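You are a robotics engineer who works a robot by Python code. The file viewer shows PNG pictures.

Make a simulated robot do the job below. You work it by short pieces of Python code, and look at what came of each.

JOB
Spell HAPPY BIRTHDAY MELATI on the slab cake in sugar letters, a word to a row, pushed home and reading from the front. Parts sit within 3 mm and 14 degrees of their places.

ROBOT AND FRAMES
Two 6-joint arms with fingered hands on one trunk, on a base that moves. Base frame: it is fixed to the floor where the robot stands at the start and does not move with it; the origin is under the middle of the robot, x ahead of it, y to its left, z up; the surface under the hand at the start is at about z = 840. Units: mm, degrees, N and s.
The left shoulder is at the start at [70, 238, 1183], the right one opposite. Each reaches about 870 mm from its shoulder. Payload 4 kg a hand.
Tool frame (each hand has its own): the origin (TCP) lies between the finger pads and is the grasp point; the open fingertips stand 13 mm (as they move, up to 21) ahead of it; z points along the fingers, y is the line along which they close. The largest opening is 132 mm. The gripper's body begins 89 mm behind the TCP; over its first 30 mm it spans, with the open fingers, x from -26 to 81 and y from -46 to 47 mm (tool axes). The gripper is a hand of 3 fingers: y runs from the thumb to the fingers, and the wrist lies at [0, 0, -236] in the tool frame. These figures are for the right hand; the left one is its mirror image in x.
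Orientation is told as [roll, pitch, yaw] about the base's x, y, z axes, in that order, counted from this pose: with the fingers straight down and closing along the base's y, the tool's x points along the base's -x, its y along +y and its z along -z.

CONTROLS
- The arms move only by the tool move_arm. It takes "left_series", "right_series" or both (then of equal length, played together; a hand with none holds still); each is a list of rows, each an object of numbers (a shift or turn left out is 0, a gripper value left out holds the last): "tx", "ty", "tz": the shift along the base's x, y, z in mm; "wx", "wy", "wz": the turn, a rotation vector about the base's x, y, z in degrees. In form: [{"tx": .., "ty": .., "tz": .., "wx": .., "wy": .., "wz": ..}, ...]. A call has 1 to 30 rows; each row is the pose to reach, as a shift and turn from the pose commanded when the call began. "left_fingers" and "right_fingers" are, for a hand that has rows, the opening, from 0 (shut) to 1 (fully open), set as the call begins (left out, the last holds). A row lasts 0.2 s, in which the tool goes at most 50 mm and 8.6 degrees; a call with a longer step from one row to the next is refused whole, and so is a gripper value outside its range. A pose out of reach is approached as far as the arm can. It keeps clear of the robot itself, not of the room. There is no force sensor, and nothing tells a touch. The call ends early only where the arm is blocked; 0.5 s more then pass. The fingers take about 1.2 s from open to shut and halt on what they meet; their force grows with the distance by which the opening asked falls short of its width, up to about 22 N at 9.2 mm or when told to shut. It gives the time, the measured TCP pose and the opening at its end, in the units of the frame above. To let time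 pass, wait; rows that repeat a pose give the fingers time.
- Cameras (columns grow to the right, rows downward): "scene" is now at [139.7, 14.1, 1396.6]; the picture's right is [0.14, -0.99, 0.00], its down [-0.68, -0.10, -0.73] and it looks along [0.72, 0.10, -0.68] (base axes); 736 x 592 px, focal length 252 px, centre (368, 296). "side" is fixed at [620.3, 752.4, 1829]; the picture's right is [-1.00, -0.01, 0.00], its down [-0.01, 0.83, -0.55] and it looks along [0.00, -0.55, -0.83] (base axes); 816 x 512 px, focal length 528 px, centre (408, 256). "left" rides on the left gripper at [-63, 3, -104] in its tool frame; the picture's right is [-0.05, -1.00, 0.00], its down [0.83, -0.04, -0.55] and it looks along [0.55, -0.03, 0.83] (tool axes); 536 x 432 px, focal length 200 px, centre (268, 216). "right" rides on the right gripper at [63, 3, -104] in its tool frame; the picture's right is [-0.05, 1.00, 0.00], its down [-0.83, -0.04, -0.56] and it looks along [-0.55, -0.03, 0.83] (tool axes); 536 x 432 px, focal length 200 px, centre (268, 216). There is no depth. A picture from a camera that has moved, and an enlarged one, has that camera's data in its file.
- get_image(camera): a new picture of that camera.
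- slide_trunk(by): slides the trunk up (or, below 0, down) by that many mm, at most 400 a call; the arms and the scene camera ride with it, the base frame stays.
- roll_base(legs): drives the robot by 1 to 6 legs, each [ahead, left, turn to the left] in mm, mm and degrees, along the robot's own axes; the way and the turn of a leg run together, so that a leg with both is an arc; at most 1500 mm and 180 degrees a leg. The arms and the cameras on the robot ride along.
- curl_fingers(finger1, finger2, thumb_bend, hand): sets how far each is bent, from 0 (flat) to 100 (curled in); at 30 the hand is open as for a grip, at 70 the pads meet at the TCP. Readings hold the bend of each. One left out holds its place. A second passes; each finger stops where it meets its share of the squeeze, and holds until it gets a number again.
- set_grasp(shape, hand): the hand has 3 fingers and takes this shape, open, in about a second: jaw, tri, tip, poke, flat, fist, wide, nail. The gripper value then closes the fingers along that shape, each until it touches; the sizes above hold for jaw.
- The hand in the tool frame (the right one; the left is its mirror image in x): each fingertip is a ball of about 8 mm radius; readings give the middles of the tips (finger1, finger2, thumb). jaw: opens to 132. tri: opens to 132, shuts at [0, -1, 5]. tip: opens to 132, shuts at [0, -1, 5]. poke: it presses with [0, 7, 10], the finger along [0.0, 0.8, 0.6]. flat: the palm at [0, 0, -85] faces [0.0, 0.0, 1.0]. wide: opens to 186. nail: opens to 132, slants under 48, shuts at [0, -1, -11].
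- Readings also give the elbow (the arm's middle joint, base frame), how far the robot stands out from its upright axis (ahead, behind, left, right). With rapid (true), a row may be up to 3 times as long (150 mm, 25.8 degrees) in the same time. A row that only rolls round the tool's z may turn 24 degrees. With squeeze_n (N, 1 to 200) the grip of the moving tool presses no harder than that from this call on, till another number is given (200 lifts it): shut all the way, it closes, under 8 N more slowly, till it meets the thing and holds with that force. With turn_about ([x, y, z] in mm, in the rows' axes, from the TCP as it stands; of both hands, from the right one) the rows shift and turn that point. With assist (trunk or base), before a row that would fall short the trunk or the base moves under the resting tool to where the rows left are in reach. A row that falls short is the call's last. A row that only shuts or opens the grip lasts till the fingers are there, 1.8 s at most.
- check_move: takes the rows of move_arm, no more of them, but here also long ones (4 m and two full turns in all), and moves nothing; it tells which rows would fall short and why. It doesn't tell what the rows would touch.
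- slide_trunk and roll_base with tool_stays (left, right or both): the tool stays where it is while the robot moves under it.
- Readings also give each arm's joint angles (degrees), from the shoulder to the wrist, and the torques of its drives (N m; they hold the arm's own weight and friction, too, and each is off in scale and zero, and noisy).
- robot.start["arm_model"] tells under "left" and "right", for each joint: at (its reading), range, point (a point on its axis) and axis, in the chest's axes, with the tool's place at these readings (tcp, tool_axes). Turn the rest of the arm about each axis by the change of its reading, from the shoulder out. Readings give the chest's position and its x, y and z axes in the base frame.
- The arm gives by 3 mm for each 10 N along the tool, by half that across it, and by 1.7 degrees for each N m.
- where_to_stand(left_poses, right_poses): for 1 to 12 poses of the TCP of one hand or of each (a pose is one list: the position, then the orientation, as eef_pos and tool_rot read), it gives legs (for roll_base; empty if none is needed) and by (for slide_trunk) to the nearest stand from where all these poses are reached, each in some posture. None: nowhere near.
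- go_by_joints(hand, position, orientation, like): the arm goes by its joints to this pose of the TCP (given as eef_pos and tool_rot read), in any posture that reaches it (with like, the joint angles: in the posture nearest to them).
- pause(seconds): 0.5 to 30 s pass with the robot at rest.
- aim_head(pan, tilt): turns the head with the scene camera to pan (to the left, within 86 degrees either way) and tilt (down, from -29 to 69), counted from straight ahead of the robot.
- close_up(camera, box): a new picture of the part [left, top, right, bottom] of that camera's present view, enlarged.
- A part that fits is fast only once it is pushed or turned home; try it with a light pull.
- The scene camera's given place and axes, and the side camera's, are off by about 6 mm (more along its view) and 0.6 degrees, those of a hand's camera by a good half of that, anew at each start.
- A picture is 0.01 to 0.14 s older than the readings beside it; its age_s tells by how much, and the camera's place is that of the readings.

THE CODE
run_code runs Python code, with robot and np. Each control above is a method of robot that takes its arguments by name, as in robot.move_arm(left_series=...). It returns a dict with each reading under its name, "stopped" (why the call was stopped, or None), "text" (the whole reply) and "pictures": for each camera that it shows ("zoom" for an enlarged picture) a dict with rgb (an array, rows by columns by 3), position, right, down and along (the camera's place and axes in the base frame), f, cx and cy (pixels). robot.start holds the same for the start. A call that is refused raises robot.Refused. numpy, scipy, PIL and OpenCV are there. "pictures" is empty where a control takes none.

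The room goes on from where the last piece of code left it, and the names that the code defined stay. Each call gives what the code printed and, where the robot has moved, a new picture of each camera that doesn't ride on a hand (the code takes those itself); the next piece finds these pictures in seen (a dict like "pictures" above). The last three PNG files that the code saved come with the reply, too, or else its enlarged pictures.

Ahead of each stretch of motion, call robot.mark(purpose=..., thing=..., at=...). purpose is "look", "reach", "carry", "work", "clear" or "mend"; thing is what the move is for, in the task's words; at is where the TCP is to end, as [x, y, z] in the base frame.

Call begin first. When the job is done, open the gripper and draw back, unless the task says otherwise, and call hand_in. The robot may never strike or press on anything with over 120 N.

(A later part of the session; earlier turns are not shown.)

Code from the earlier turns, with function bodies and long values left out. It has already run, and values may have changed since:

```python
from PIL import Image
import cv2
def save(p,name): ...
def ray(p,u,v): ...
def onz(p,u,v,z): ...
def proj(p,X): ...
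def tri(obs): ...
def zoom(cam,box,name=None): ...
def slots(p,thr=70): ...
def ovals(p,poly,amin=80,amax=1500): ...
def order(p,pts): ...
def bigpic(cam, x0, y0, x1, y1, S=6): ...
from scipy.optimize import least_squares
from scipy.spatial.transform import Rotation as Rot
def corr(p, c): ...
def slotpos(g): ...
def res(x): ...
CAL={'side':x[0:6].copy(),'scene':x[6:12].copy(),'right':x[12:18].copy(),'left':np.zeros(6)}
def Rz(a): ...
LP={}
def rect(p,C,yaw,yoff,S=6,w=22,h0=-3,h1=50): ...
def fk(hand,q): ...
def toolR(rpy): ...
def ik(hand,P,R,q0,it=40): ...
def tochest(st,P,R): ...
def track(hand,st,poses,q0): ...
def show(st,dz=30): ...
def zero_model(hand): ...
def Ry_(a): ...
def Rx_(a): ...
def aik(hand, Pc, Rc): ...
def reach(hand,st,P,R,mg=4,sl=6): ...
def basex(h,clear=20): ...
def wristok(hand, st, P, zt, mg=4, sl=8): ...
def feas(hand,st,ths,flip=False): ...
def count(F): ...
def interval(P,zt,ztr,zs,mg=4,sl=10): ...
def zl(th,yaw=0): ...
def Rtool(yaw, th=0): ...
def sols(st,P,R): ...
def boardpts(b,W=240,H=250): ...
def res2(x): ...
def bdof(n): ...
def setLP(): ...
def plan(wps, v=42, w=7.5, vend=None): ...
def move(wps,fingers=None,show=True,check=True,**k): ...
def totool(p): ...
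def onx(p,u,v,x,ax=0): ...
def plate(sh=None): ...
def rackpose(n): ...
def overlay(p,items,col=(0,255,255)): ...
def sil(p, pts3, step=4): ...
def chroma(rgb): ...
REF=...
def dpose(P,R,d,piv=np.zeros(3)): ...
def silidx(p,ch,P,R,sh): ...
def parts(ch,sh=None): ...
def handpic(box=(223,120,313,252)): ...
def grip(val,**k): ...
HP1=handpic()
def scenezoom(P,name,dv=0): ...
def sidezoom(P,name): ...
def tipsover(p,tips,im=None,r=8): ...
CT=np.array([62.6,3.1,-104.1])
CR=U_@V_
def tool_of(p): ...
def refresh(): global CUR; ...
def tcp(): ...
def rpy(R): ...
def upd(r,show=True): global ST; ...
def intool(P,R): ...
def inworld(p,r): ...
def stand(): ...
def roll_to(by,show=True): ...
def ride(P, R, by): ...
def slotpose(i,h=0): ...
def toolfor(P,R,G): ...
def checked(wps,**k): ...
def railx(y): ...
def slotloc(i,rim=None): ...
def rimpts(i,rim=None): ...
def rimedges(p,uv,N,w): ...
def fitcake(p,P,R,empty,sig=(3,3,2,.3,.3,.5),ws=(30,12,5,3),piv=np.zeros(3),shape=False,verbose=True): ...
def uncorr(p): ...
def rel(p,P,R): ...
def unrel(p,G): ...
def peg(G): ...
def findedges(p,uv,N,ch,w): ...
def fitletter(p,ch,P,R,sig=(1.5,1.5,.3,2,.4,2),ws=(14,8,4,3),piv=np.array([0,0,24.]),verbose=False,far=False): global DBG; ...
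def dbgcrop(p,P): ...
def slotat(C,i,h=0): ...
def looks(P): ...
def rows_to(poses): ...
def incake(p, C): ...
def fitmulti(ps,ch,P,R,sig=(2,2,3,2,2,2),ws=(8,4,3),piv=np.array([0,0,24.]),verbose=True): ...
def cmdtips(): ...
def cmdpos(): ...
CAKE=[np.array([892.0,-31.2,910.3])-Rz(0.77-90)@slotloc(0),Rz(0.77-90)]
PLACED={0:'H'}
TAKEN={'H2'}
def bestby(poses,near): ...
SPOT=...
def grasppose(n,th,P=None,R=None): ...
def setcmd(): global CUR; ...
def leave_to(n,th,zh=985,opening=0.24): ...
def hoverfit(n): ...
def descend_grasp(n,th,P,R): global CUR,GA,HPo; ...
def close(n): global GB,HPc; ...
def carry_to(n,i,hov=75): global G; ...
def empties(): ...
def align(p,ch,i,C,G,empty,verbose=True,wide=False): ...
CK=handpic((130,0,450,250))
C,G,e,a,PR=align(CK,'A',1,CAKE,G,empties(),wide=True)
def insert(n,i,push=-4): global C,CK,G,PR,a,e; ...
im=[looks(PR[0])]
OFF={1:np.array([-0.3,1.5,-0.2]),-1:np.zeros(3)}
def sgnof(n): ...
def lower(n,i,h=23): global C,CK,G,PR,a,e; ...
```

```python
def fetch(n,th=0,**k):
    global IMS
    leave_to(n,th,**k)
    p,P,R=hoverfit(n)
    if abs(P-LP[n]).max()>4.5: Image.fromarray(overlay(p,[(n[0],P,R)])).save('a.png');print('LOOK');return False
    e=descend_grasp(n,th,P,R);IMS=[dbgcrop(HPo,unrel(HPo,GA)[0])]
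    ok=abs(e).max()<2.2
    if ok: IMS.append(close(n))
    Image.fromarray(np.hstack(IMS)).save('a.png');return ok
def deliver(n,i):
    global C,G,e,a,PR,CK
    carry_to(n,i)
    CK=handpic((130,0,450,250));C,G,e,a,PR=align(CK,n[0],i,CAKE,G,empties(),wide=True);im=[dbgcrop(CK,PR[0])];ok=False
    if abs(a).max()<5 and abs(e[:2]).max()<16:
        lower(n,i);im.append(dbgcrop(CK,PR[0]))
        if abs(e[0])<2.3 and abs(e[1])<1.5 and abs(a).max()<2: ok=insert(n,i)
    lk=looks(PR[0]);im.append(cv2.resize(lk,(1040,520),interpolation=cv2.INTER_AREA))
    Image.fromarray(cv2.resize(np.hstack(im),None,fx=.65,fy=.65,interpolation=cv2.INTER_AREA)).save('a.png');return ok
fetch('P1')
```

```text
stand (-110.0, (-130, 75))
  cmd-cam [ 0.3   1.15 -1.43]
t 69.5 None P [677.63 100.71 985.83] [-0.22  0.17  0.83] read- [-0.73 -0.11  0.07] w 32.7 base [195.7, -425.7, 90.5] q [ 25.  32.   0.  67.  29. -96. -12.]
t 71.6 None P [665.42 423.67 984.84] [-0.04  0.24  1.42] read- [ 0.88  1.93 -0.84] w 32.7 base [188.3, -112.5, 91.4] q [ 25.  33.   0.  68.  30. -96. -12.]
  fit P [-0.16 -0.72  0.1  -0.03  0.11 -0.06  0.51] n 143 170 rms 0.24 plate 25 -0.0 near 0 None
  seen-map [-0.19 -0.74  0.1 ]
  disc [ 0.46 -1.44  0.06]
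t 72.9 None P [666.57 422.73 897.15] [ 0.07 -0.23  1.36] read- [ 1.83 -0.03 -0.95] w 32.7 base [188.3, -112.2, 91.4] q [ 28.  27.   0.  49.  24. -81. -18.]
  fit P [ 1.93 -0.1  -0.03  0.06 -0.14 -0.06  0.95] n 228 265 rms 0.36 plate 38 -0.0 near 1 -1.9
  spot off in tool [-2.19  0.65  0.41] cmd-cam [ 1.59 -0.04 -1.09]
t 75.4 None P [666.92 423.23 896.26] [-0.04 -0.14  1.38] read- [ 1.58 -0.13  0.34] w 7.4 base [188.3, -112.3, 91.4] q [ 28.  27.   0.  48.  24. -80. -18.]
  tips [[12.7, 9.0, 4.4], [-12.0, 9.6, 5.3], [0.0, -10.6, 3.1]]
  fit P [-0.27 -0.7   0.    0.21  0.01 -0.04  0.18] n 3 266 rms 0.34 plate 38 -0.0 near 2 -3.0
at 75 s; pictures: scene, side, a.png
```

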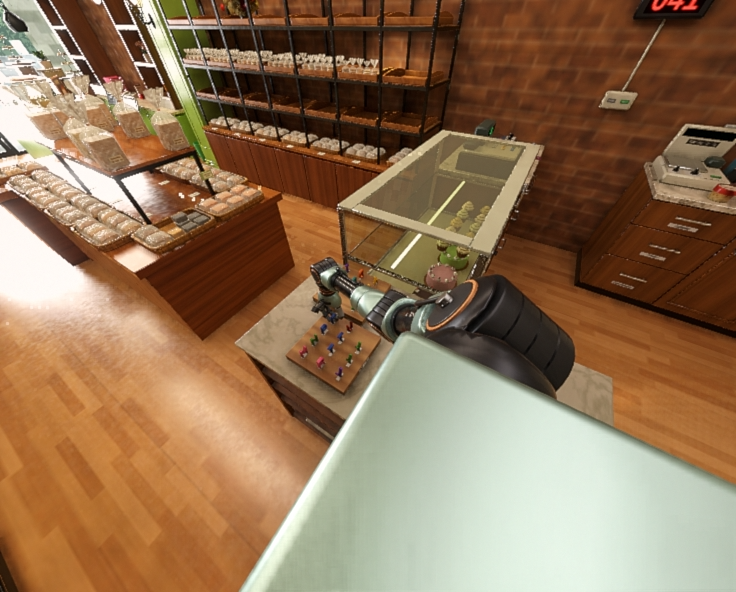

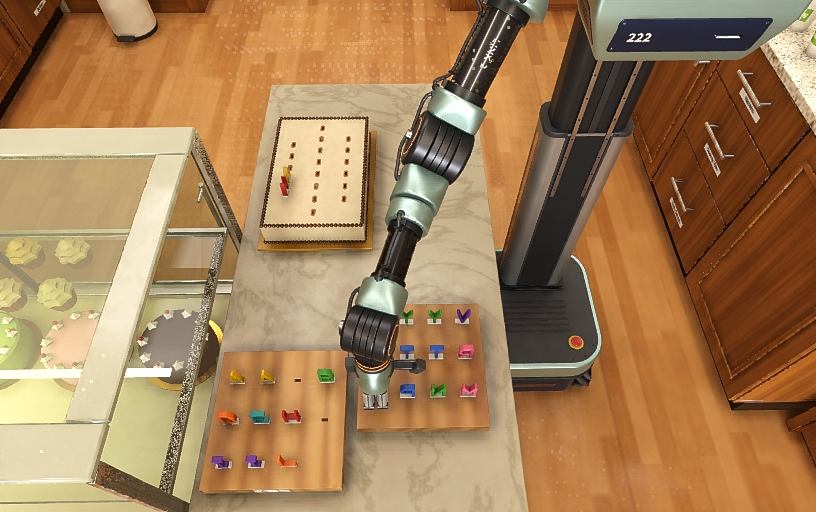

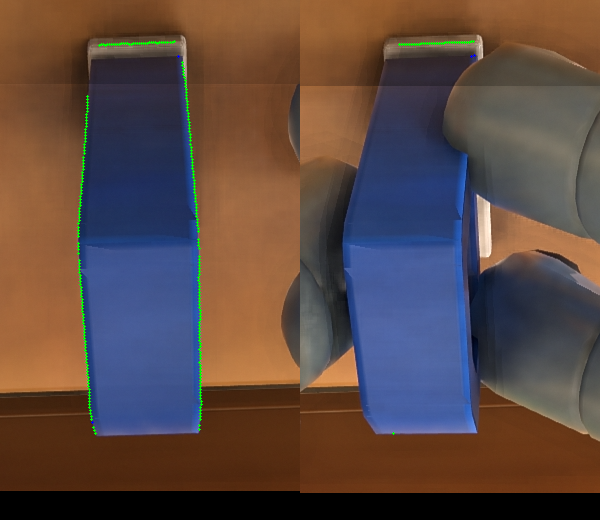

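```python
def widefit(p,ch,G0_,verbose=True,sig=(1.5,2,.3,6,.5,6)):
    u,h=SPOT[ch];best=[];P0,R0_=unrel(p,G0_);piv=np.array([u,0,h])
    for dy,rx,rz in [(0,0,0),(0,5,0),(0,-5,0),(2,-5,0),(-2,5,0),(0,0,6),(0,0,-6)]:
        try: P,R,d=fitletter(p,ch,*dpose(P0,R0_,np.array([0,dy,0,rx,0,rz]),piv),sig=sig,ws=(30,18,10,5,3),piv=piv)
        except Exception as ex: continue
        best.append((int((abs(DBG[2])<1).sum()),P,R))
        if len(best)==1 and best[0][0]>190: break
    n,P,R=max(best,key=lambda b:b[0]);P,R,d=fitletter(p,ch,P,R,sig=sig,ws=(4,3),piv=piv,verbose=verbose)
    if verbose: print('  moved',R0_.T@(P+R@piv-P0-R0_@piv),np.degrees(Rot.from_matrix(R0_.T@R).as_rotvec()),'inliers',n)
    return P,R
P,R=widefit(HPc,'P',GA);GB=rel(HPc,P,R);print(GB[0],ST['right_fingertips'])
for t in ST['right_fingertips']: print(GB[1].T@(np.array(t)-GB[0]))
i1=dbgcrop(HPc,P)
Image.fromarray(np.hstack([i1,cv2.resize(looks(P),(1040,520))])).save('a.png')
```

```text
fit P [-0.05  0.01 -0.01  0.05 -0.22  0.02  0.36] n 178 267 rms 0.56 plate 38 -0.0 near 1 -1.6
  moved [-0.52 -1.98 -0.06] [ 3.35 -0.85  1.51] inliers 185
[-3.14 -0.62 27.21] [[12.7, 9.0, 4.4], [-12.0, 9.6, 5.3], [0.0, -10.6, 3.1]]
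[-15.31  11.27  22.41]
[ 9.38 11.27 21.16]
[-3.01 -8.5  24.69]
at 75 s; pictures: a.png
```

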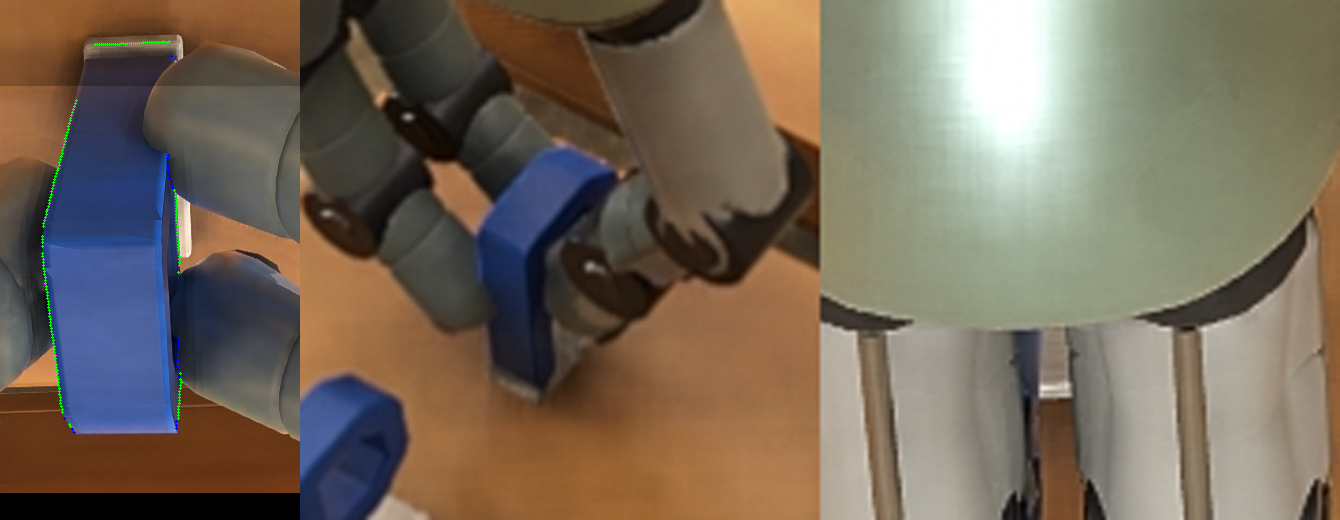

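```python
def align(p,ch,i,C,G,empty,verbose=True,wide=False):
    Pc,Rc,z=fitcake(p,*C,empty,sig=(2,2,1,.15,.15,.2),piv=slotloc(i),verbose=False)
    u,h=SPOT[ch]
    if wide: P,R=widefit(p,ch,G)
    else: P,R,d=fitletter(p,ch,*unrel(p,G),verbose=verbose,piv=np.array([u,0,h]))
    G=rel(p,P,R)
    S=Pc+Rc@slotloc(i);e=Rc.T@(P+R@[0,0,-18]-S);a=np.degrees(Rot.from_matrix(Rc.T@R).as_rotvec())
    print('  cake',z[:6],'| peg',e,'tilt',a)
    return (Pc,Rc),G,e,a,(P,R)
def close(n):
    global GB,HPc
    upd(robot.move_arm(right_series=[{}],right_fingers=0))
    HPc=handpic((223,110,313,246));P,R=widefit(HPc,n[0],GA);GB=rel(HPc,P,R)
    print('  tips on letter',[np.round(GB[1].T@(np.array(t)-GB[0]),1).tolist() for t in ST['right_fingertips']])
    return dbgcrop(HPc,P)
deliver('P1',2)
```

```text
stand (-462.5, (-475, -450))
  cmd-cam [ 1.5  -0.22 -0.26]
t 79.7 None P [ 886.64  247.05 1011.95] [ -3.32   0.74 -90.61] read- [-1.74 -0.75  0.15] w 6.0 base [188.4, -112.2, 91.4] q [ -6.  70.   0.  59.  80. -75.  61.]
t 82.6 None P [ 893.82 -106.12 1013.37] [ -3.23   0.8  -90.77] read- [-1.22  0.92 -0.47] w 5.6 base [193.9, -459.2, 91.0] q [ -6.  70.   0.  59.  80. -75.  61.]
  fit P [-0.02  0.24 -0.02  0.99 -0.12  0.79 -0.  ] n 134 260 rms 0.80 plate 27 0.0 near 11 -4.6
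  moved [ 1.86 -1.52 -0.24] [-7.93 -0.13 -0.42] inliers 94
  cake [ 0.21 -1.66  0.88  0.05  0.07 -0.03] | peg [ 3.24 -6.71 57.16] tilt [-7.87 -0.12 -0.67]
at 83 s; pictures: scene, side, a.png
```

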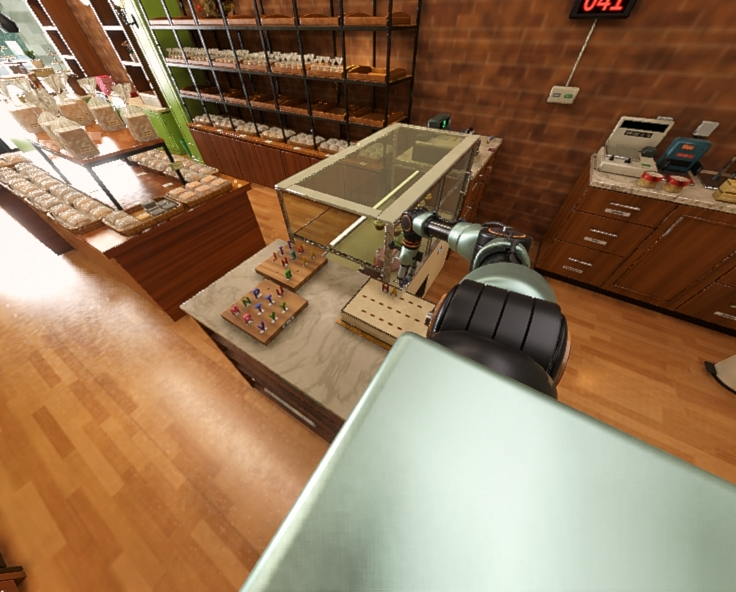

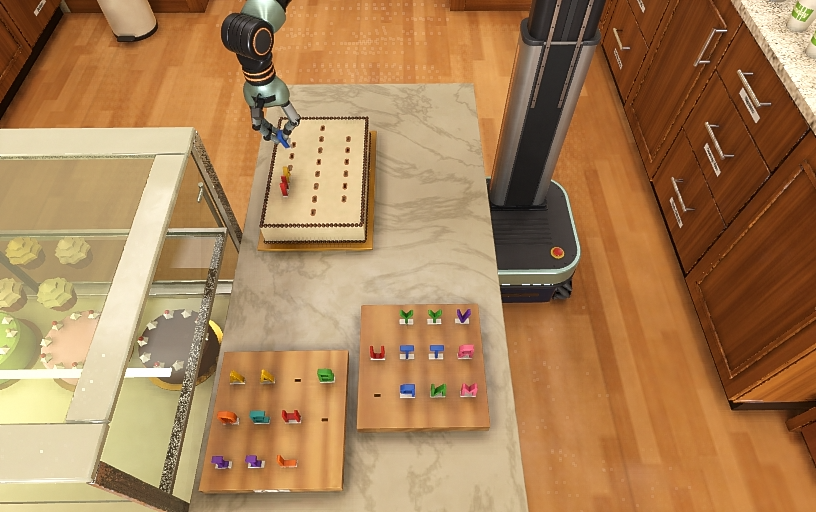

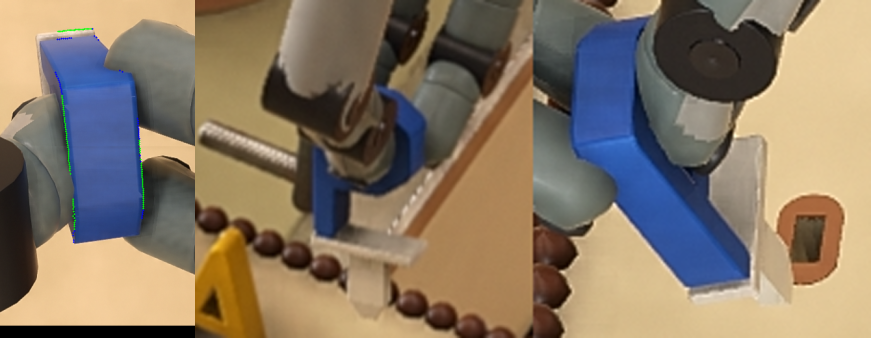

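```python
print(ST['right_fingertips'],ST['right_gripper_width'])
CK=handpic((130,0,450,250))
SC=corr(bigpic('side',245,105,380,235),CAL['side'])
robot.get_image(camera='scene');sc=robot.get_image(camera='scene')['pictures']['scene'];u,v=proj(corr(sc,CAL['scene']),tcp()[0]).astype(int)
SN=corr(bigpic('scene',u-75,v-25,u+47,v+73),CAL['scene'])
a_=CK['rgb'][880:1400,660:1060];b_=cv2.resize(SC['rgb'][60:320,100:360],None,fx=2,fy=2,interpolation=cv2.INTER_CUBIC);c_=cv2.resize(SN['rgb'][60:320,320:580],None,fx=2,fy=2,interpolation=cv2.INTER_CUBIC)
Image.fromarray(np.hstack([a_,b_,c_])).save('a.png')
```

```text
[[12.4, 6.5, 3.4], [-11.8, 7.1, 4.1], [0.7, -8.8, 1.4]] 5.6
at 83 s; pictures: a.png
```

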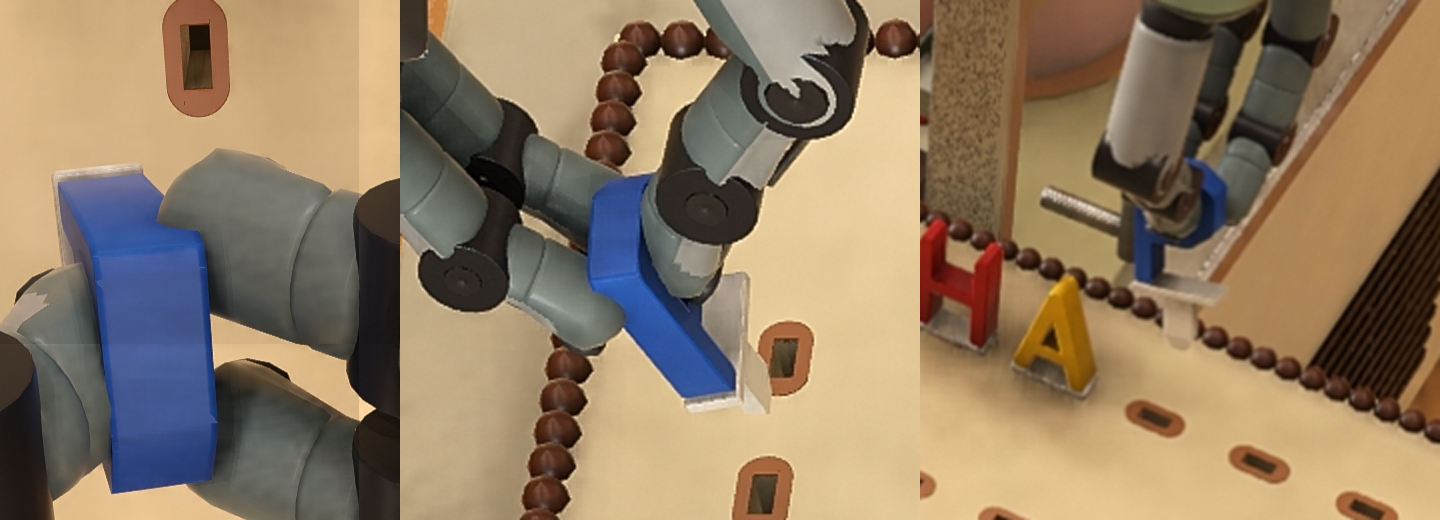

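```python
C=fitcake(CK,*CAKE,empties(),sig=(2,2,1,.15,.15,.2),piv=slotloc(2))[:2]
Cs=fitcake(SC,*CAKE,empties(),sig=(2,2,2,.2,.2,.3),ws=(10,6,4,3))[:2]
Cn=fitcake(SN,*CAKE,empties(),sig=(3,3,3,.2,.2,.3),ws=(8,5,3),piv=slotloc(2))[:2]
hc_,sc_,sn_=incake(CK,C),incake(SC,Cs),incake(SN,Cn)
cor=[(hc_,(-13,-5,3.5),(718,1062)),(hc_,(-13,5,3.5),(803,1055)),(hc_,(-13,-5,43.3),(753,1130)),(hc_,(-13,5,43.3),(864,1118)),(hc_,(13,-5,36.5),(772,1372)),(hc_,(13,5,36.5),(873,1360)),
(sc_,(-13,5,3.5),(241.5,259)),(sc_,(-13,-5,3.5),(268,255.5)),(sc_,(-13,5,43.3),(195,200)),(sc_,(-13,-5,43.3),(220,196))]
P0,R0_=unrel(CK,G);P0,R0_=C[1].T@(P0-C[0]),C[1].T@R0_;piv=np.array([0,0,24.])
def f(d):
    P,R=dpose(P0,R0_,d,piv);return np.concatenate([proj(p,P+R@np.array(X))-uv for p,X,uv in cor])
so=least_squares(f,np.zeros(6));print(so.x,so.fun);P,R=dpose(P0,R0_,so.x,piv)
P,R=fitmulti([hc_,sc_,sn_],'P',P,R,sig=(2,2,2,3,3,3),ws=(6,4,3))
print(P-slotloc(2),np.degrees(Rot.from_matrix(R).as_rotvec()))
PEG=np.array([[i*5,j*2,z] for i in(-1,1) for j in(-1,1) for z in(0,-15)]+[[i*1.5,j*.7,-20] for i in(-1,1) for j in(-1,1)])
def ov2(p,ch,P,R):
    im=overlay(p,[(ch,P,R)]);h=cv2.convexHull(proj(p,P+PEG@R.T).astype(np.float32)-.5);cv2.polylines(im,[np.round(h).astype(np.int32)],True,(255,0,0),1);return im
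a_=ov2(hc_,'P',P,R)[880:1400,660:1060];b_=cv2.resize(ov2(sc_,'P',P,R)[60:320,100:360],None,fx=2,fy=2,interpolation=cv2.INTER_CUBIC);c_=cv2.resize(ov2(sn_,'P',P,R)[60:320,320:580],None,fx=2,fy=2,interpolation=cv2.INTER_CUBIC)
Image.fromarray(np.hstack([a_,b_,c_])).save('a.png')
Gn=rel(CK,C[0]+C[1]@P,C[1]@R);print(Gn[0],[np.round(Gn[1].T@(np.array(t)-Gn[0]),1).tolist() for t in ST['right_fingertips']])
Pt,Rt=toolfor(*slotat(CAKE,2,0),Gn);print(Pt,rpy(Rt),Rt[:,2])
```

```text
cake [ 0.21 -1.66  0.88  0.05  0.07 -0.03] sd [0.04 0.03 0.13 0.05 0.05 0.02] [(2, 56), (6, 56), (7, 56), (8, 56), (9, 56), (10, 18), (14, 20), (15, 56), (16, 56), (17, 56), (18, 20)] rms 0.21
  cake [ 0.22 -0.97  0.23 -0.09 -0.04  0.06] sd [0.48 0.1  0.51 0.06 0.05 0.02] [(2, 39), (3, 56), (4, 46), (5, 56), (6, 56), (7, 56), (8, 56), (9, 56), (10, 56), (11, 56), (12, 56), (13, 56), (14, 56), (15, 56), (16, 56), (17, 56), (18, 56)] rms 0.23
  cake [ 1.39 -1.52 -0.41 -0.   -0.02  0.09] sd [0.23 0.45 0.56 0.09 0.09 0.07] [(2, 56), (3, 56), (4, 56), (5, 56), (6, 56), (7, 56), (8, 56), (9, 56), (10, 56), (11, 56), (12, 28), (13, 56), (14, 56), (15, 56), (16, 56), (17, 56)] rms 0.47
[ -2.44  -1.33  -4.48  -5.61 -12.62  -0.16] [ 0.64  1.09 -0.54 -1.1  -1.04  0.63  0.92 -0.57  0.86  1.75 -1.7  -0.19  0.33  1.41 -1.19  0.75 -1.59  2.09 -0.89  1.7 ]
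  multi P [-0.13 -0.1  -0.88 -0.24  0.07 -0.05 -0.04  0.18  0.17] sd [0.13 0.07 0.37 0.19 0.36 0.23] [244, 98, 55]
[ 5.99 -8.84 70.92] [-13.76 -12.64  -0.05]
[-8.08 -9.4  31.76] [[-12.7, 10.5, 34.7], [10.7, 11.3, 28.5], [-1.5, -4.9, 31.2]]
[ 896.52 -107.01  944.22] [ 10.42  13.58 -88.97] [ 0.18  0.23 -0.96]
at 83 s; pictures: a.png
```

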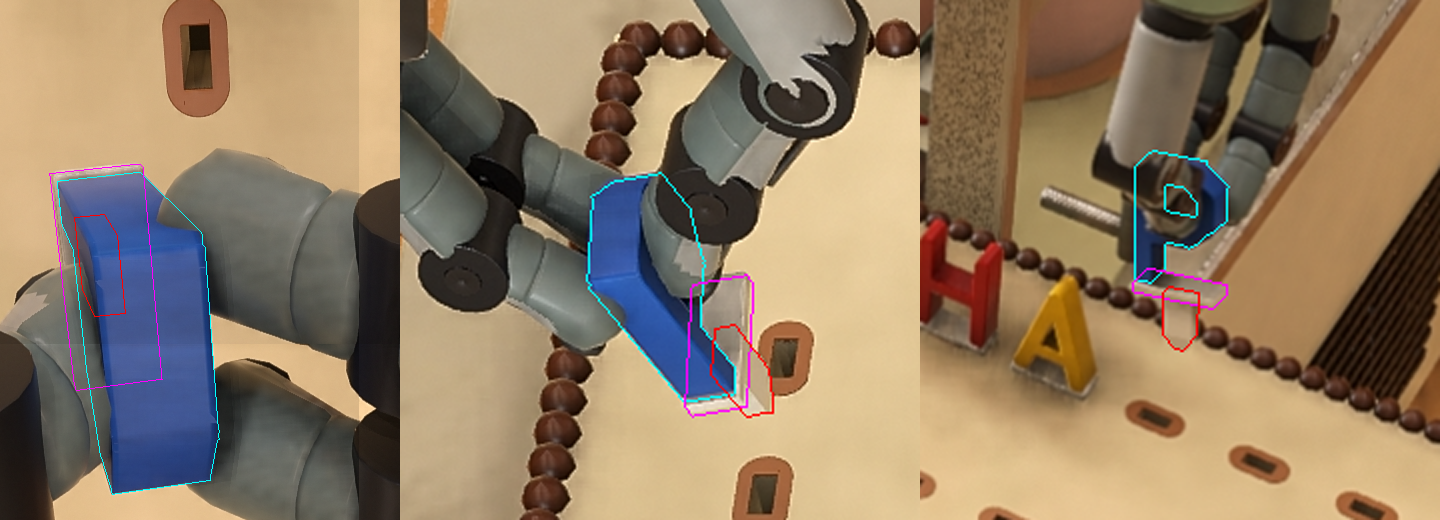

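```python
G=Gn
wp=[toolfor(*slotat(C,2,h),G) for h in (52,23,-4)]
print(robot.check_move(right_series=plan(wp,v=24))['text'][:300])
for P,R in wp: print([(q.round(0),round(m),round(s)) for q,m,s in sols(stand(),P,R)])
print(bestby(wp,stand()[1]))
for nm,p,uv in (('H',HP1,(297,362)),):
    t=dict(p);Pt,Rt=uncorr(p);t['position']=Rt.T@(p['position']-Pt)
    for k in('right','down','along'): t[k]=Rt.T@p[k]
    print(onx(t,*uv,12.7))
Image.fromarray(np.zeros((8,8,3),np.uint8)).save('a.png')
```

```text
right hand would fall short: row 3 (row 3: the arm can't take that pose from this posture; short by 8.0 mm and 9.0 degrees; another posture of the arm reaches the last pose; with assist the robot looks for a place from which the rows are in reach)
right fingertips at the last pose, as now bent (base
[]
[(array([-42.,  84.,   0.,  76.,  86., -32.,  81.]), 24, 101)]
[(array([-27.,  70.,   0.,  71.,  73., -42.,  76.]), 39, 87)]
  stand (-535.0, (-605, -515))
-535.0
[12.7   2.06  5.96]
at 83 s; pictures: scene, side, a.png
```

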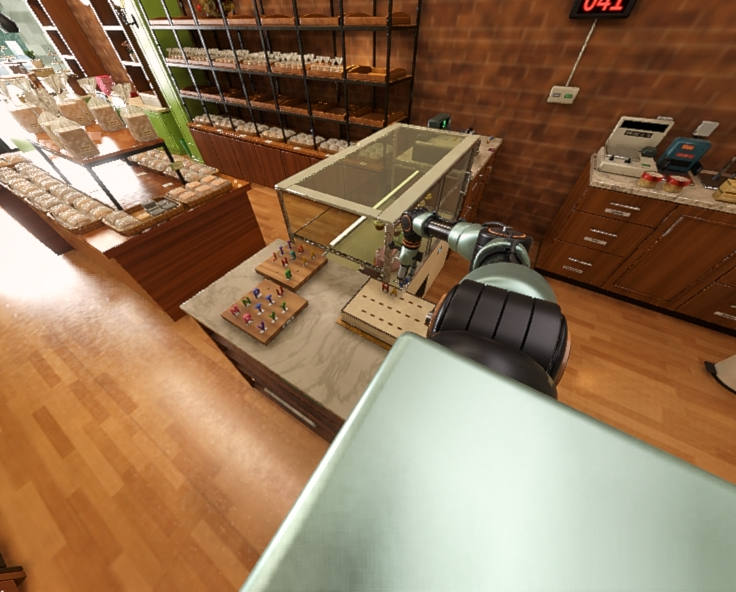

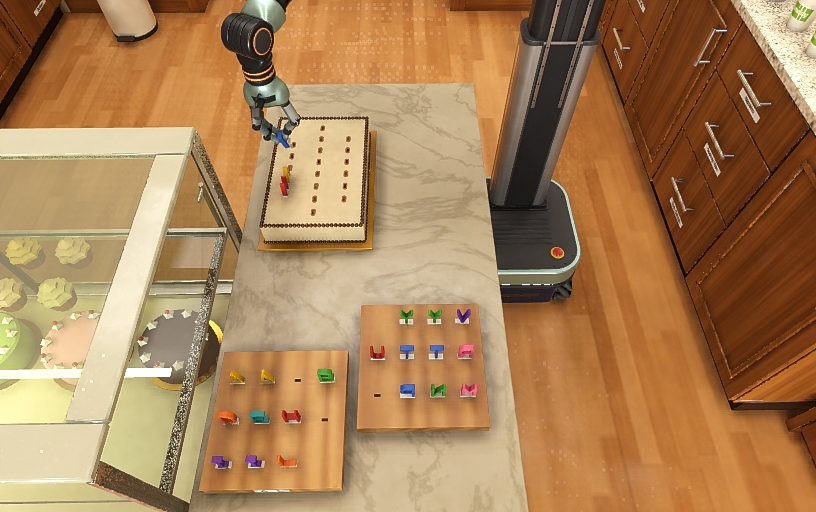

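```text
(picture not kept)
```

```python
robot.mark(purpose='mend',thing='letter P',at=[float(v) for v in wp[1][0]])
roll_to(-542);setcmd()
wp=[toolfor(*slotat(CAKE,2,h),G) for h in (50,25)]
def tripic(i,scene=True):
    # hand, side and scene pictures, each put into the cake's frame by the slot rims it sees
    p=handpic((130,0,450,250));C=fitcake(p,*CAKE,empties(),sig=(2,2,1,.15,.15,.2),piv=slotloc(i),verbose=False)[:2];ps=[incake(p,C)]
    s=corr(bigpic('side',245,105,380,235),CAL['side']);ps.append(incake(s,fitcake(s,*CAKE,empties(),sig=(2,2,2,.2,.2,.3),ws=(10,6,4,3),verbose=False)[:2]))
    if scene:
        sc=robot.get_image(camera='scene')['pictures']['scene'];u,v=proj(corr(sc,CAL['scene']),tcp()[0]).astype(int);s=corr(bigpic('scene',u-75,v-25,u+47,v+73),CAL['scene'])
        try: ps.append(incake(s,fitcake(s,*CAKE,empties(),sig=(3,3,3,.2,.2,.3),ws=(8,5,3),piv=slotloc(i),verbose=False)[:2]))
        except Exception as ex: print('no scene',ex)
    return p,C,ps
def crops(ps,ch,P,R):
    out=[]
    for k,p in enumerate(ps):
        im=np.pad(ov2(p,ch,P,R),((600,600),(600,600),(0,0)));u,v=proj(p,P+R@[0,0,12]).astype(int)+600
        out.append(cv2.resize(im[v-200:v+360,u-180:u+180],(270,420),interpolation=cv2.INTER_AREA) if k==0 else cv2.resize(im[v-80:v+60,u-60:u+60],(360,420),interpolation=cv2.INTER_CUBIC))
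    return np.hstack(out)
def align3(n,i,sig=(1.5,1.5,1.5,2,2,2),ws=(12,7,4,3)):
    global C,G,e,a,PR,CK,PS
    CK,C,PS=tripic(i);P,R=unrel(CK,G);P,R=fitmulti(PS,n[0],C[1].T@(P-C[0]),C[1].T@R,sig=sig,ws=ws)
    PR=(C[0]+C[1]@P,C[1]@R);G=rel(CK,*PR);e=P+R@[0,0,-18]-slotloc(i);a=np.degrees(Rot.from_matrix(R).as_rotvec());print('  peg',e,'tilt',a)
    return crops(PS,n[0],P,R)
if checked(wp,v=26):
    move(wp,v=26)
    Image.fromarray(align3('P1',2)).save('a.png');print(ST['right_fingertips'],'disc',cmdpos()-tcp()[0]+slotat(C,2)[0]-slotat(CAKE,2)[0])
```

```text
t 84.3 None P [ 896.14 -190.97 1014.58] [ -3.15   0.88 -90.78] read- [-0.34 -0.13 -1.48] w 5.5 base [198.3, -542.1, 91.3] q [ -6.  70.   0.  59.  80. -75.  61.]
  cmd-cam [ 0.88  3.98 -2.67]
t 86.5 None P [ 898.12 -105.8   969.64] [ 10.23  13.34 -89.1 ] read- [-1.32 -0.6   0.46] w 5.4 base [198.4, -541.6, 91.3] q [  0.  59.   0.  62.  58. -60.  69.]
  multi P [ 0.64  1.15 -1.29  3.54 -1.58  0.04 -0.99 -0.03 -0.1 ] sd [0.23 0.1  0.61 0.42 0.64 0.23] [299, 89, 21]
  peg [0.18 6.38 6.62] tilt [ 3.31 -1.89 -0.13]
[[12.4, 6.5, 3.4], [-11.8, 7.1, 4.1], [0.7, -8.8, 1.4]] disc [-2.72 -1.74 -0.89]
at 87 s; pictures: scene, side, a.png
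```

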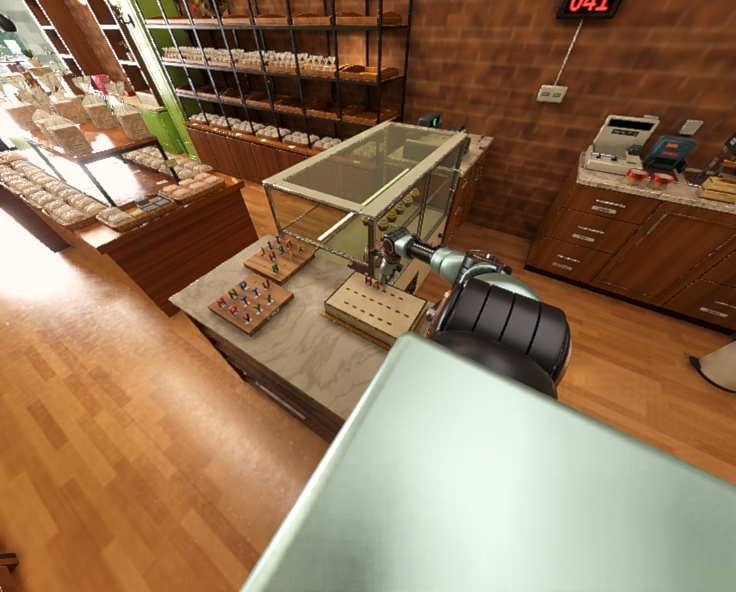

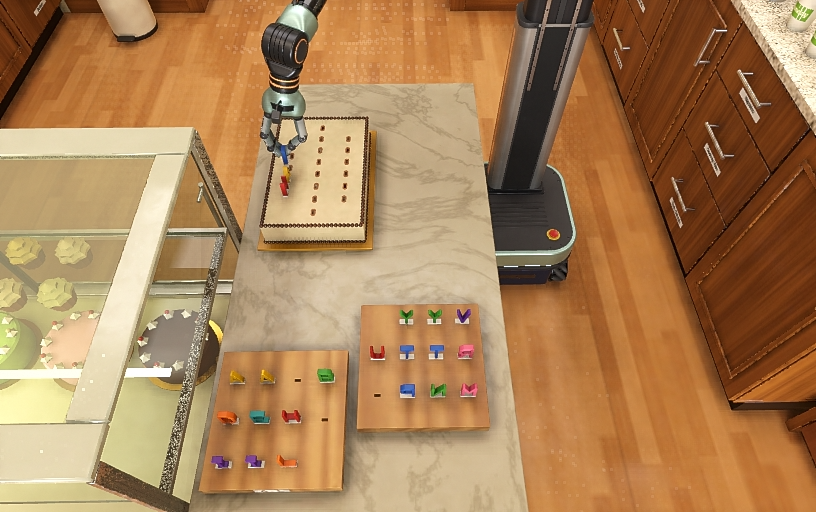

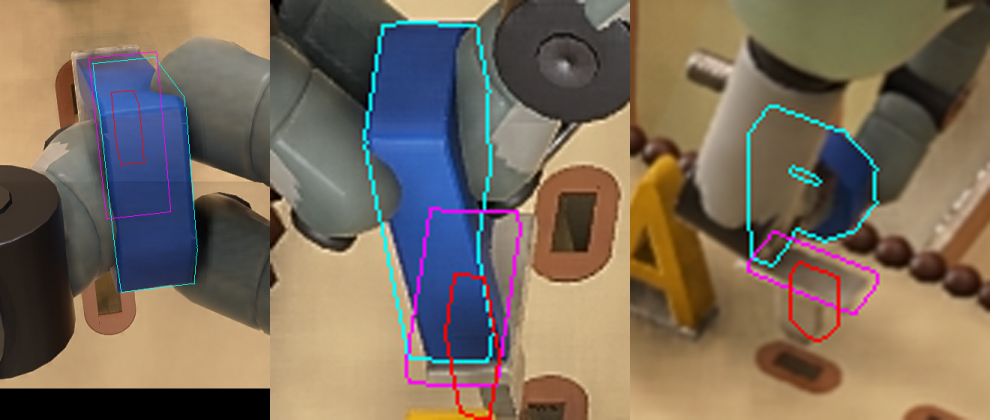

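```python
P0,R0_=unrel(CK,Gn);P0,R0_=C[1].T@(P0-C[0]),C[1].T@R0_
print(P0-slotloc(2),np.degrees(Rot.from_matrix(R0_).as_rotvec()))
ims=[]
for k,p in enumerate(PS):
    for X in ([-13,0,8],[-13,0,30],[0,0,43],[13,0,30]):
        u,v=proj(p,P0+R0_@np.array(X)).astype(int);print(k,X,p['rgb'][v,u],np.linalg.norm(chroma(p['rgb'][v,u].astype(float))-chroma(np.array(REF['P'],float))).round(2),end=' | ')
    print()
    X,N=sil(p,[(a,P0+a@R0_.T) for a in parts('P')],step=2);uv=proj(p,P0+X@R0_.T);off,ok=findedges(p,uv,N,'P',8)
    im=np.pad(p['rgb'],((600,600),(600,600),(0,0)))
    for t in uv: im[int(t[1])+600,int(t[0])+600]=(255,0,0)
    for t in (uv+off[:,None]*N)[ok]: im[int(t[1])+600,int(t[0])+600]=(0,255,0)
    u,v=proj(p,P0+R0_@[0,0,12]).astype(int)+600
    ims.append(im[v-200:v+360,u-180:u+180] if k==0 else cv2.resize(im[v-80:v+60,u-60:u+60],(480,560),interpolation=cv2.INTER_NEAREST))
Image.fromarray(np.hstack(ims)).save('a.png')
```

```text
[-1.73  2.72 25.81] [-0.22 -0.31 -0.18]
0 [-13, 0, 8] [94 84 97] 0.25 | 0 [-13, 0, 30] [ 69  94 162] 0.07 | 0 [0, 0, 43] [ 40  59 109] 0.04 | 0 [13, 0, 30] [35 46 86] 0.07 | 
1 [-13, 0, 8] [33 50 90] 0.05 | 1 [-13, 0, 30] [ 47  86 166] 0.01 | 1 [0, 0, 43] [ 40  62 117] 0.03 | 1 [13, 0, 30] [ 43  63 118] 0.04 | 
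2 [-13, 0, 8] [35 29 23] 0.35 | 2 [-13, 0, 30] [113  96  73] 0.36 | 2 [0, 0, 43] [108  88  63] 0.38 | 2 [13, 0, 30] [35 40 62] 0.14 |
at 87 s; pictures: a.png
```

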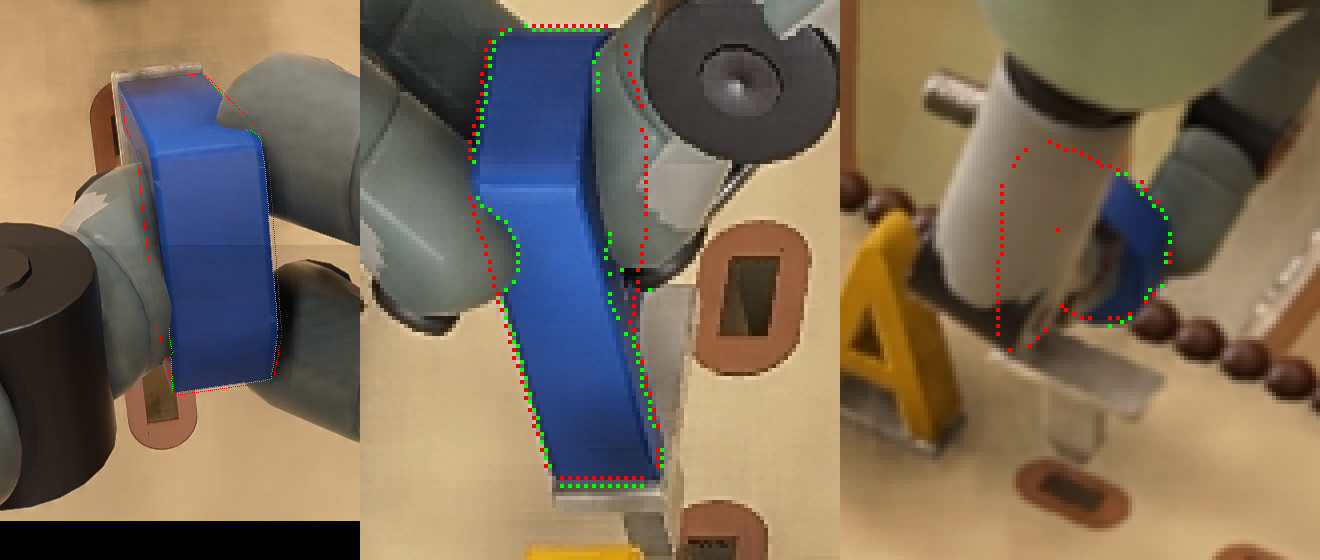

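```python
tcam=corr(dict(position=CT,right=CR[:,0],down=CR[:,1],along=CR[:,2],f=1199.4,cx=1068.,cy=1296.),CAL['right'])
print([onx(tcam,*uv,xx).round(1) for uv,xx in [((1387,1085),22),((1730,1280),23.5),((810,1247),11),((420,1440),12)]])
OCC=None
def fingersegs(tips):
    S=[]
    for t in np.array(tips,float):
        s=np.sign(t[1]);dip=t+[0,s*16.5,-20];pip=np.array([t[0],s*43+(t[1]-s*10)*.3,-48]);S+=[(t,dip),(dip,pip),(pip,np.array([t[0],s*30,-95]))]
    return S
def setocc(Pt,Rt,tips=None):
    global OCC
    pts=np.vstack([a+np.linspace(0,1,8)[:,None]*(b-a) for a,b in fingersegs(tips or ST['right_fingertips'])]);OCC=Pt+pts@Rt.T
def visible(p,W):
    if OCC is None: return np.ones(len(W),bool)
    d=p['position']-W;d/=np.linalg.norm(d,axis=1)[:,None];r=OCC[None]-W[:,None];t=np.maximum((r*d[:,None]).sum(-1),0)
    return np.linalg.norm(r-t[...,None]*d[:,None],axis=-1).min(1)>9.0
_sil=sil
def sil(p,pts3,step=4):
    X,N=_sil(p,[(np.hstack([a,W]),W) for a,W in pts3],step);k=visible(p,X[:,-3:]);return X[k,:-3],N[k]
_fitletter=fitletter
def fitletter(p,*a,**k):
    setocc(*uncorr(p));return _fitletter(p,*a,**k)
def fit3(ch,sig=(1,1,1,1.5,1.5,1.5),ws=(6,4,3)):
    Pt,Rt=uncorr(CK);setocc(C[1].T@(Pt-C[0]),C[1].T@Rt);P,R=unrel(CK,G)
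    return fitmulti(PS,ch,C[1].T@(P-C[0]),C[1].T@R,sig=sig,ws=ws)
def align3(n,i,new=True,**k):
    global C,G,e,a,PR,CK,PS
    if new: CK,C,PS=tripic(i)
    P,R=fit3(n[0],**k);PR=(C[0]+C[1]@P,C[1]@R);G=rel(CK,*PR);e=P+R@[0,0,-18]-slotloc(i);a=np.degrees(Rot.from_matrix(R).as_rotvec());print('  peg',e,'tilt',a)
    return crops(PS,n[0],P,R)
G=Gn;align3('P1',2,new=False)
robot.mark(purpose='carry',thing='letter P',at=[float(v) for v in toolfor(*slotat(C,2,0),G)[0]])
move([toolfor(*slotat(C,2,22.5),G)],v=10)
Image.fromarray(align3('P1',2)).save('a.png')
```

```text
[array([ 22. ,  24.2, -18.2]), array([ 23.5,  35.8, -48.5]), array([ 11. , -21.4, -20.4]), array([ 12. , -42. , -44.2])]
  multi P [ 0.07 -0.02 -0.6   0.57 -0.24  0.35 -0.42 -0.24  0.02] sd [0.23 0.12 0.51 0.32 0.97 0.27] [185, 82, 15]
  peg [-1.38  3.04  7.22] tilt [ 0.35 -0.55  0.17]
t 87.2 None P [ 895.23 -108.8   968.05] [ 10.05  14.04 -89.18] read- [-1.13 -0.1  -1.35] w 5.4 base [198.4, -541.6, 91.3] q [ -2.  60.   0.  63.  59. -58.  69.]
  multi P [-0.01  0.06 -0.19  0.13  0.67  0.09 -0.3   0.13  0.16] sd [0.18 0.1  0.45 0.34 0.57 0.24] [193, 80, 13]
  peg [0.07 0.01 4.64] tilt [0.3  0.8  0.31]
at 87 s; pictures: scene, side, a.png
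```

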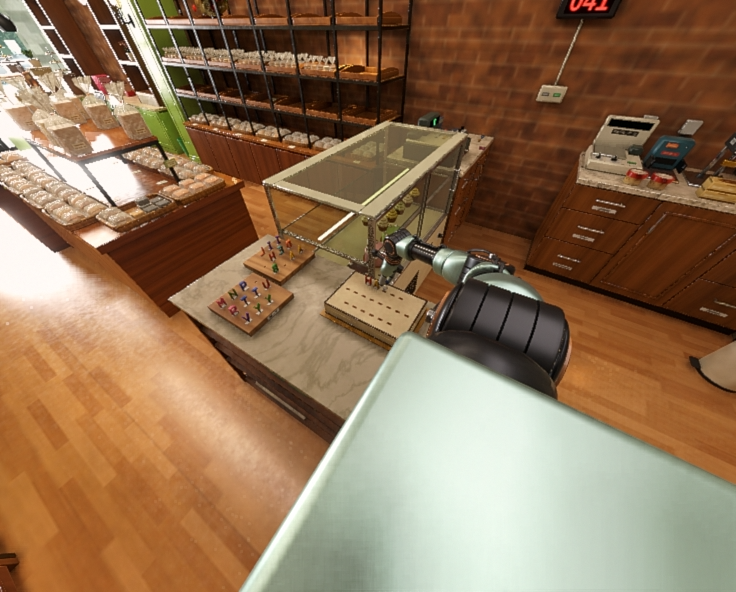

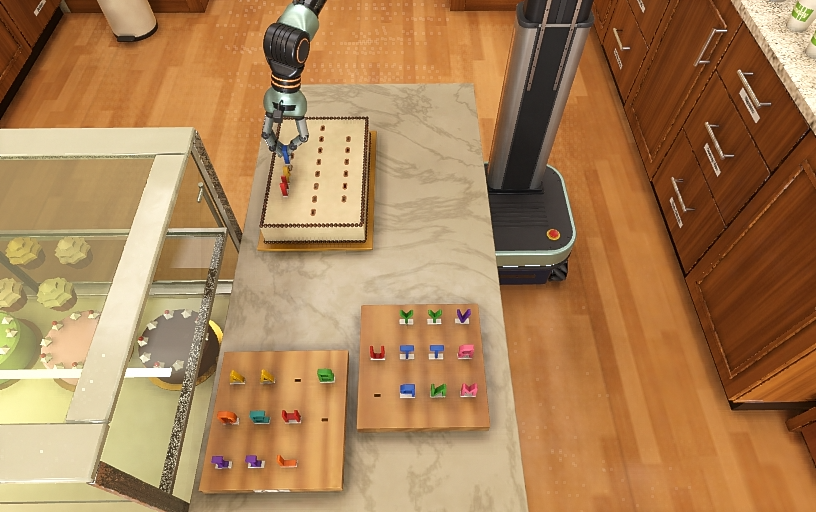

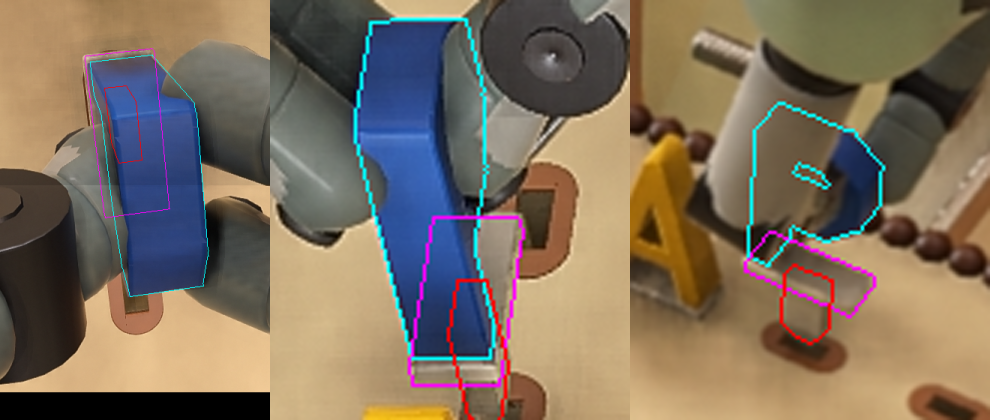

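```python
def fingersegs(tips):
    S=[]
    for t in np.array(tips,float):
        s=np.sign(t[1]);dip=t+([0,13.5,-23] if s>0 else [0,-10.5,-24]);pip=np.array([t[0],(36 if s>0 else -42)+(t[1]-s*10)*.5,-47]);S+=[(t,dip),(dip,pip),(pip,np.array([t[0],s*30,-95]))]
    return S
def insert3(n,i,push=-3.5):
    global G
    h0=(C[1].T@(PR[0]-slotat(C,i)[0]))[2];G_=G
    robot.mark(purpose='work',thing='letter '+n[0],at=[float(v) for v in toolfor(*slotat(CAKE,i,0),G)[0]])
    upd(robot.move_arm(right_series=rows_to([toolfor(*slotat(C,i,h),G) for h in [min(h0,21.5),17.5,12,6,1,push]])));print('  torques',ST['right_joint torques'][:4])
    PLACED[i]=n[0];im=align3(n,i);print('  slip',G[0]-G_[0])
    ok=e[2]<-17.6 and abs(e[:2]).max()<1.8 and abs(a).max()<4
    if not ok: del PLACED[i]
    print('  SEATED' if ok else '  NOT SEATED');return ok,im
ok,im=insert3('P1',2);Image.fromarray(im).save('a.png')
```

```text
t 88.9 None P [ 894.39 -106.98  945.59] [  9.83  13.41 -89.59] read- [-0.69 -0.22 -0.79] w 4.9 base [198.4, -541.6, 91.3] q [  3.  55.   0.  57.  55. -58.  66.]
  torques [4.3, 13.89, 2.18, 0.66]
  multi P [ 0.01  0.1  -0.    0.75 -0.35  0.41  0.04  0.08  0.06] sd [0.32 0.12 0.54 0.39 1.23 0.32] [163, 51, 12]
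  peg [ -0.25   0.53 -18.85] tilt [ 0.9  -0.2   0.26]
  slip [-0.15  0.41  0.03]
  SEATED
at 89 s; pictures: scene, side, a.png
```

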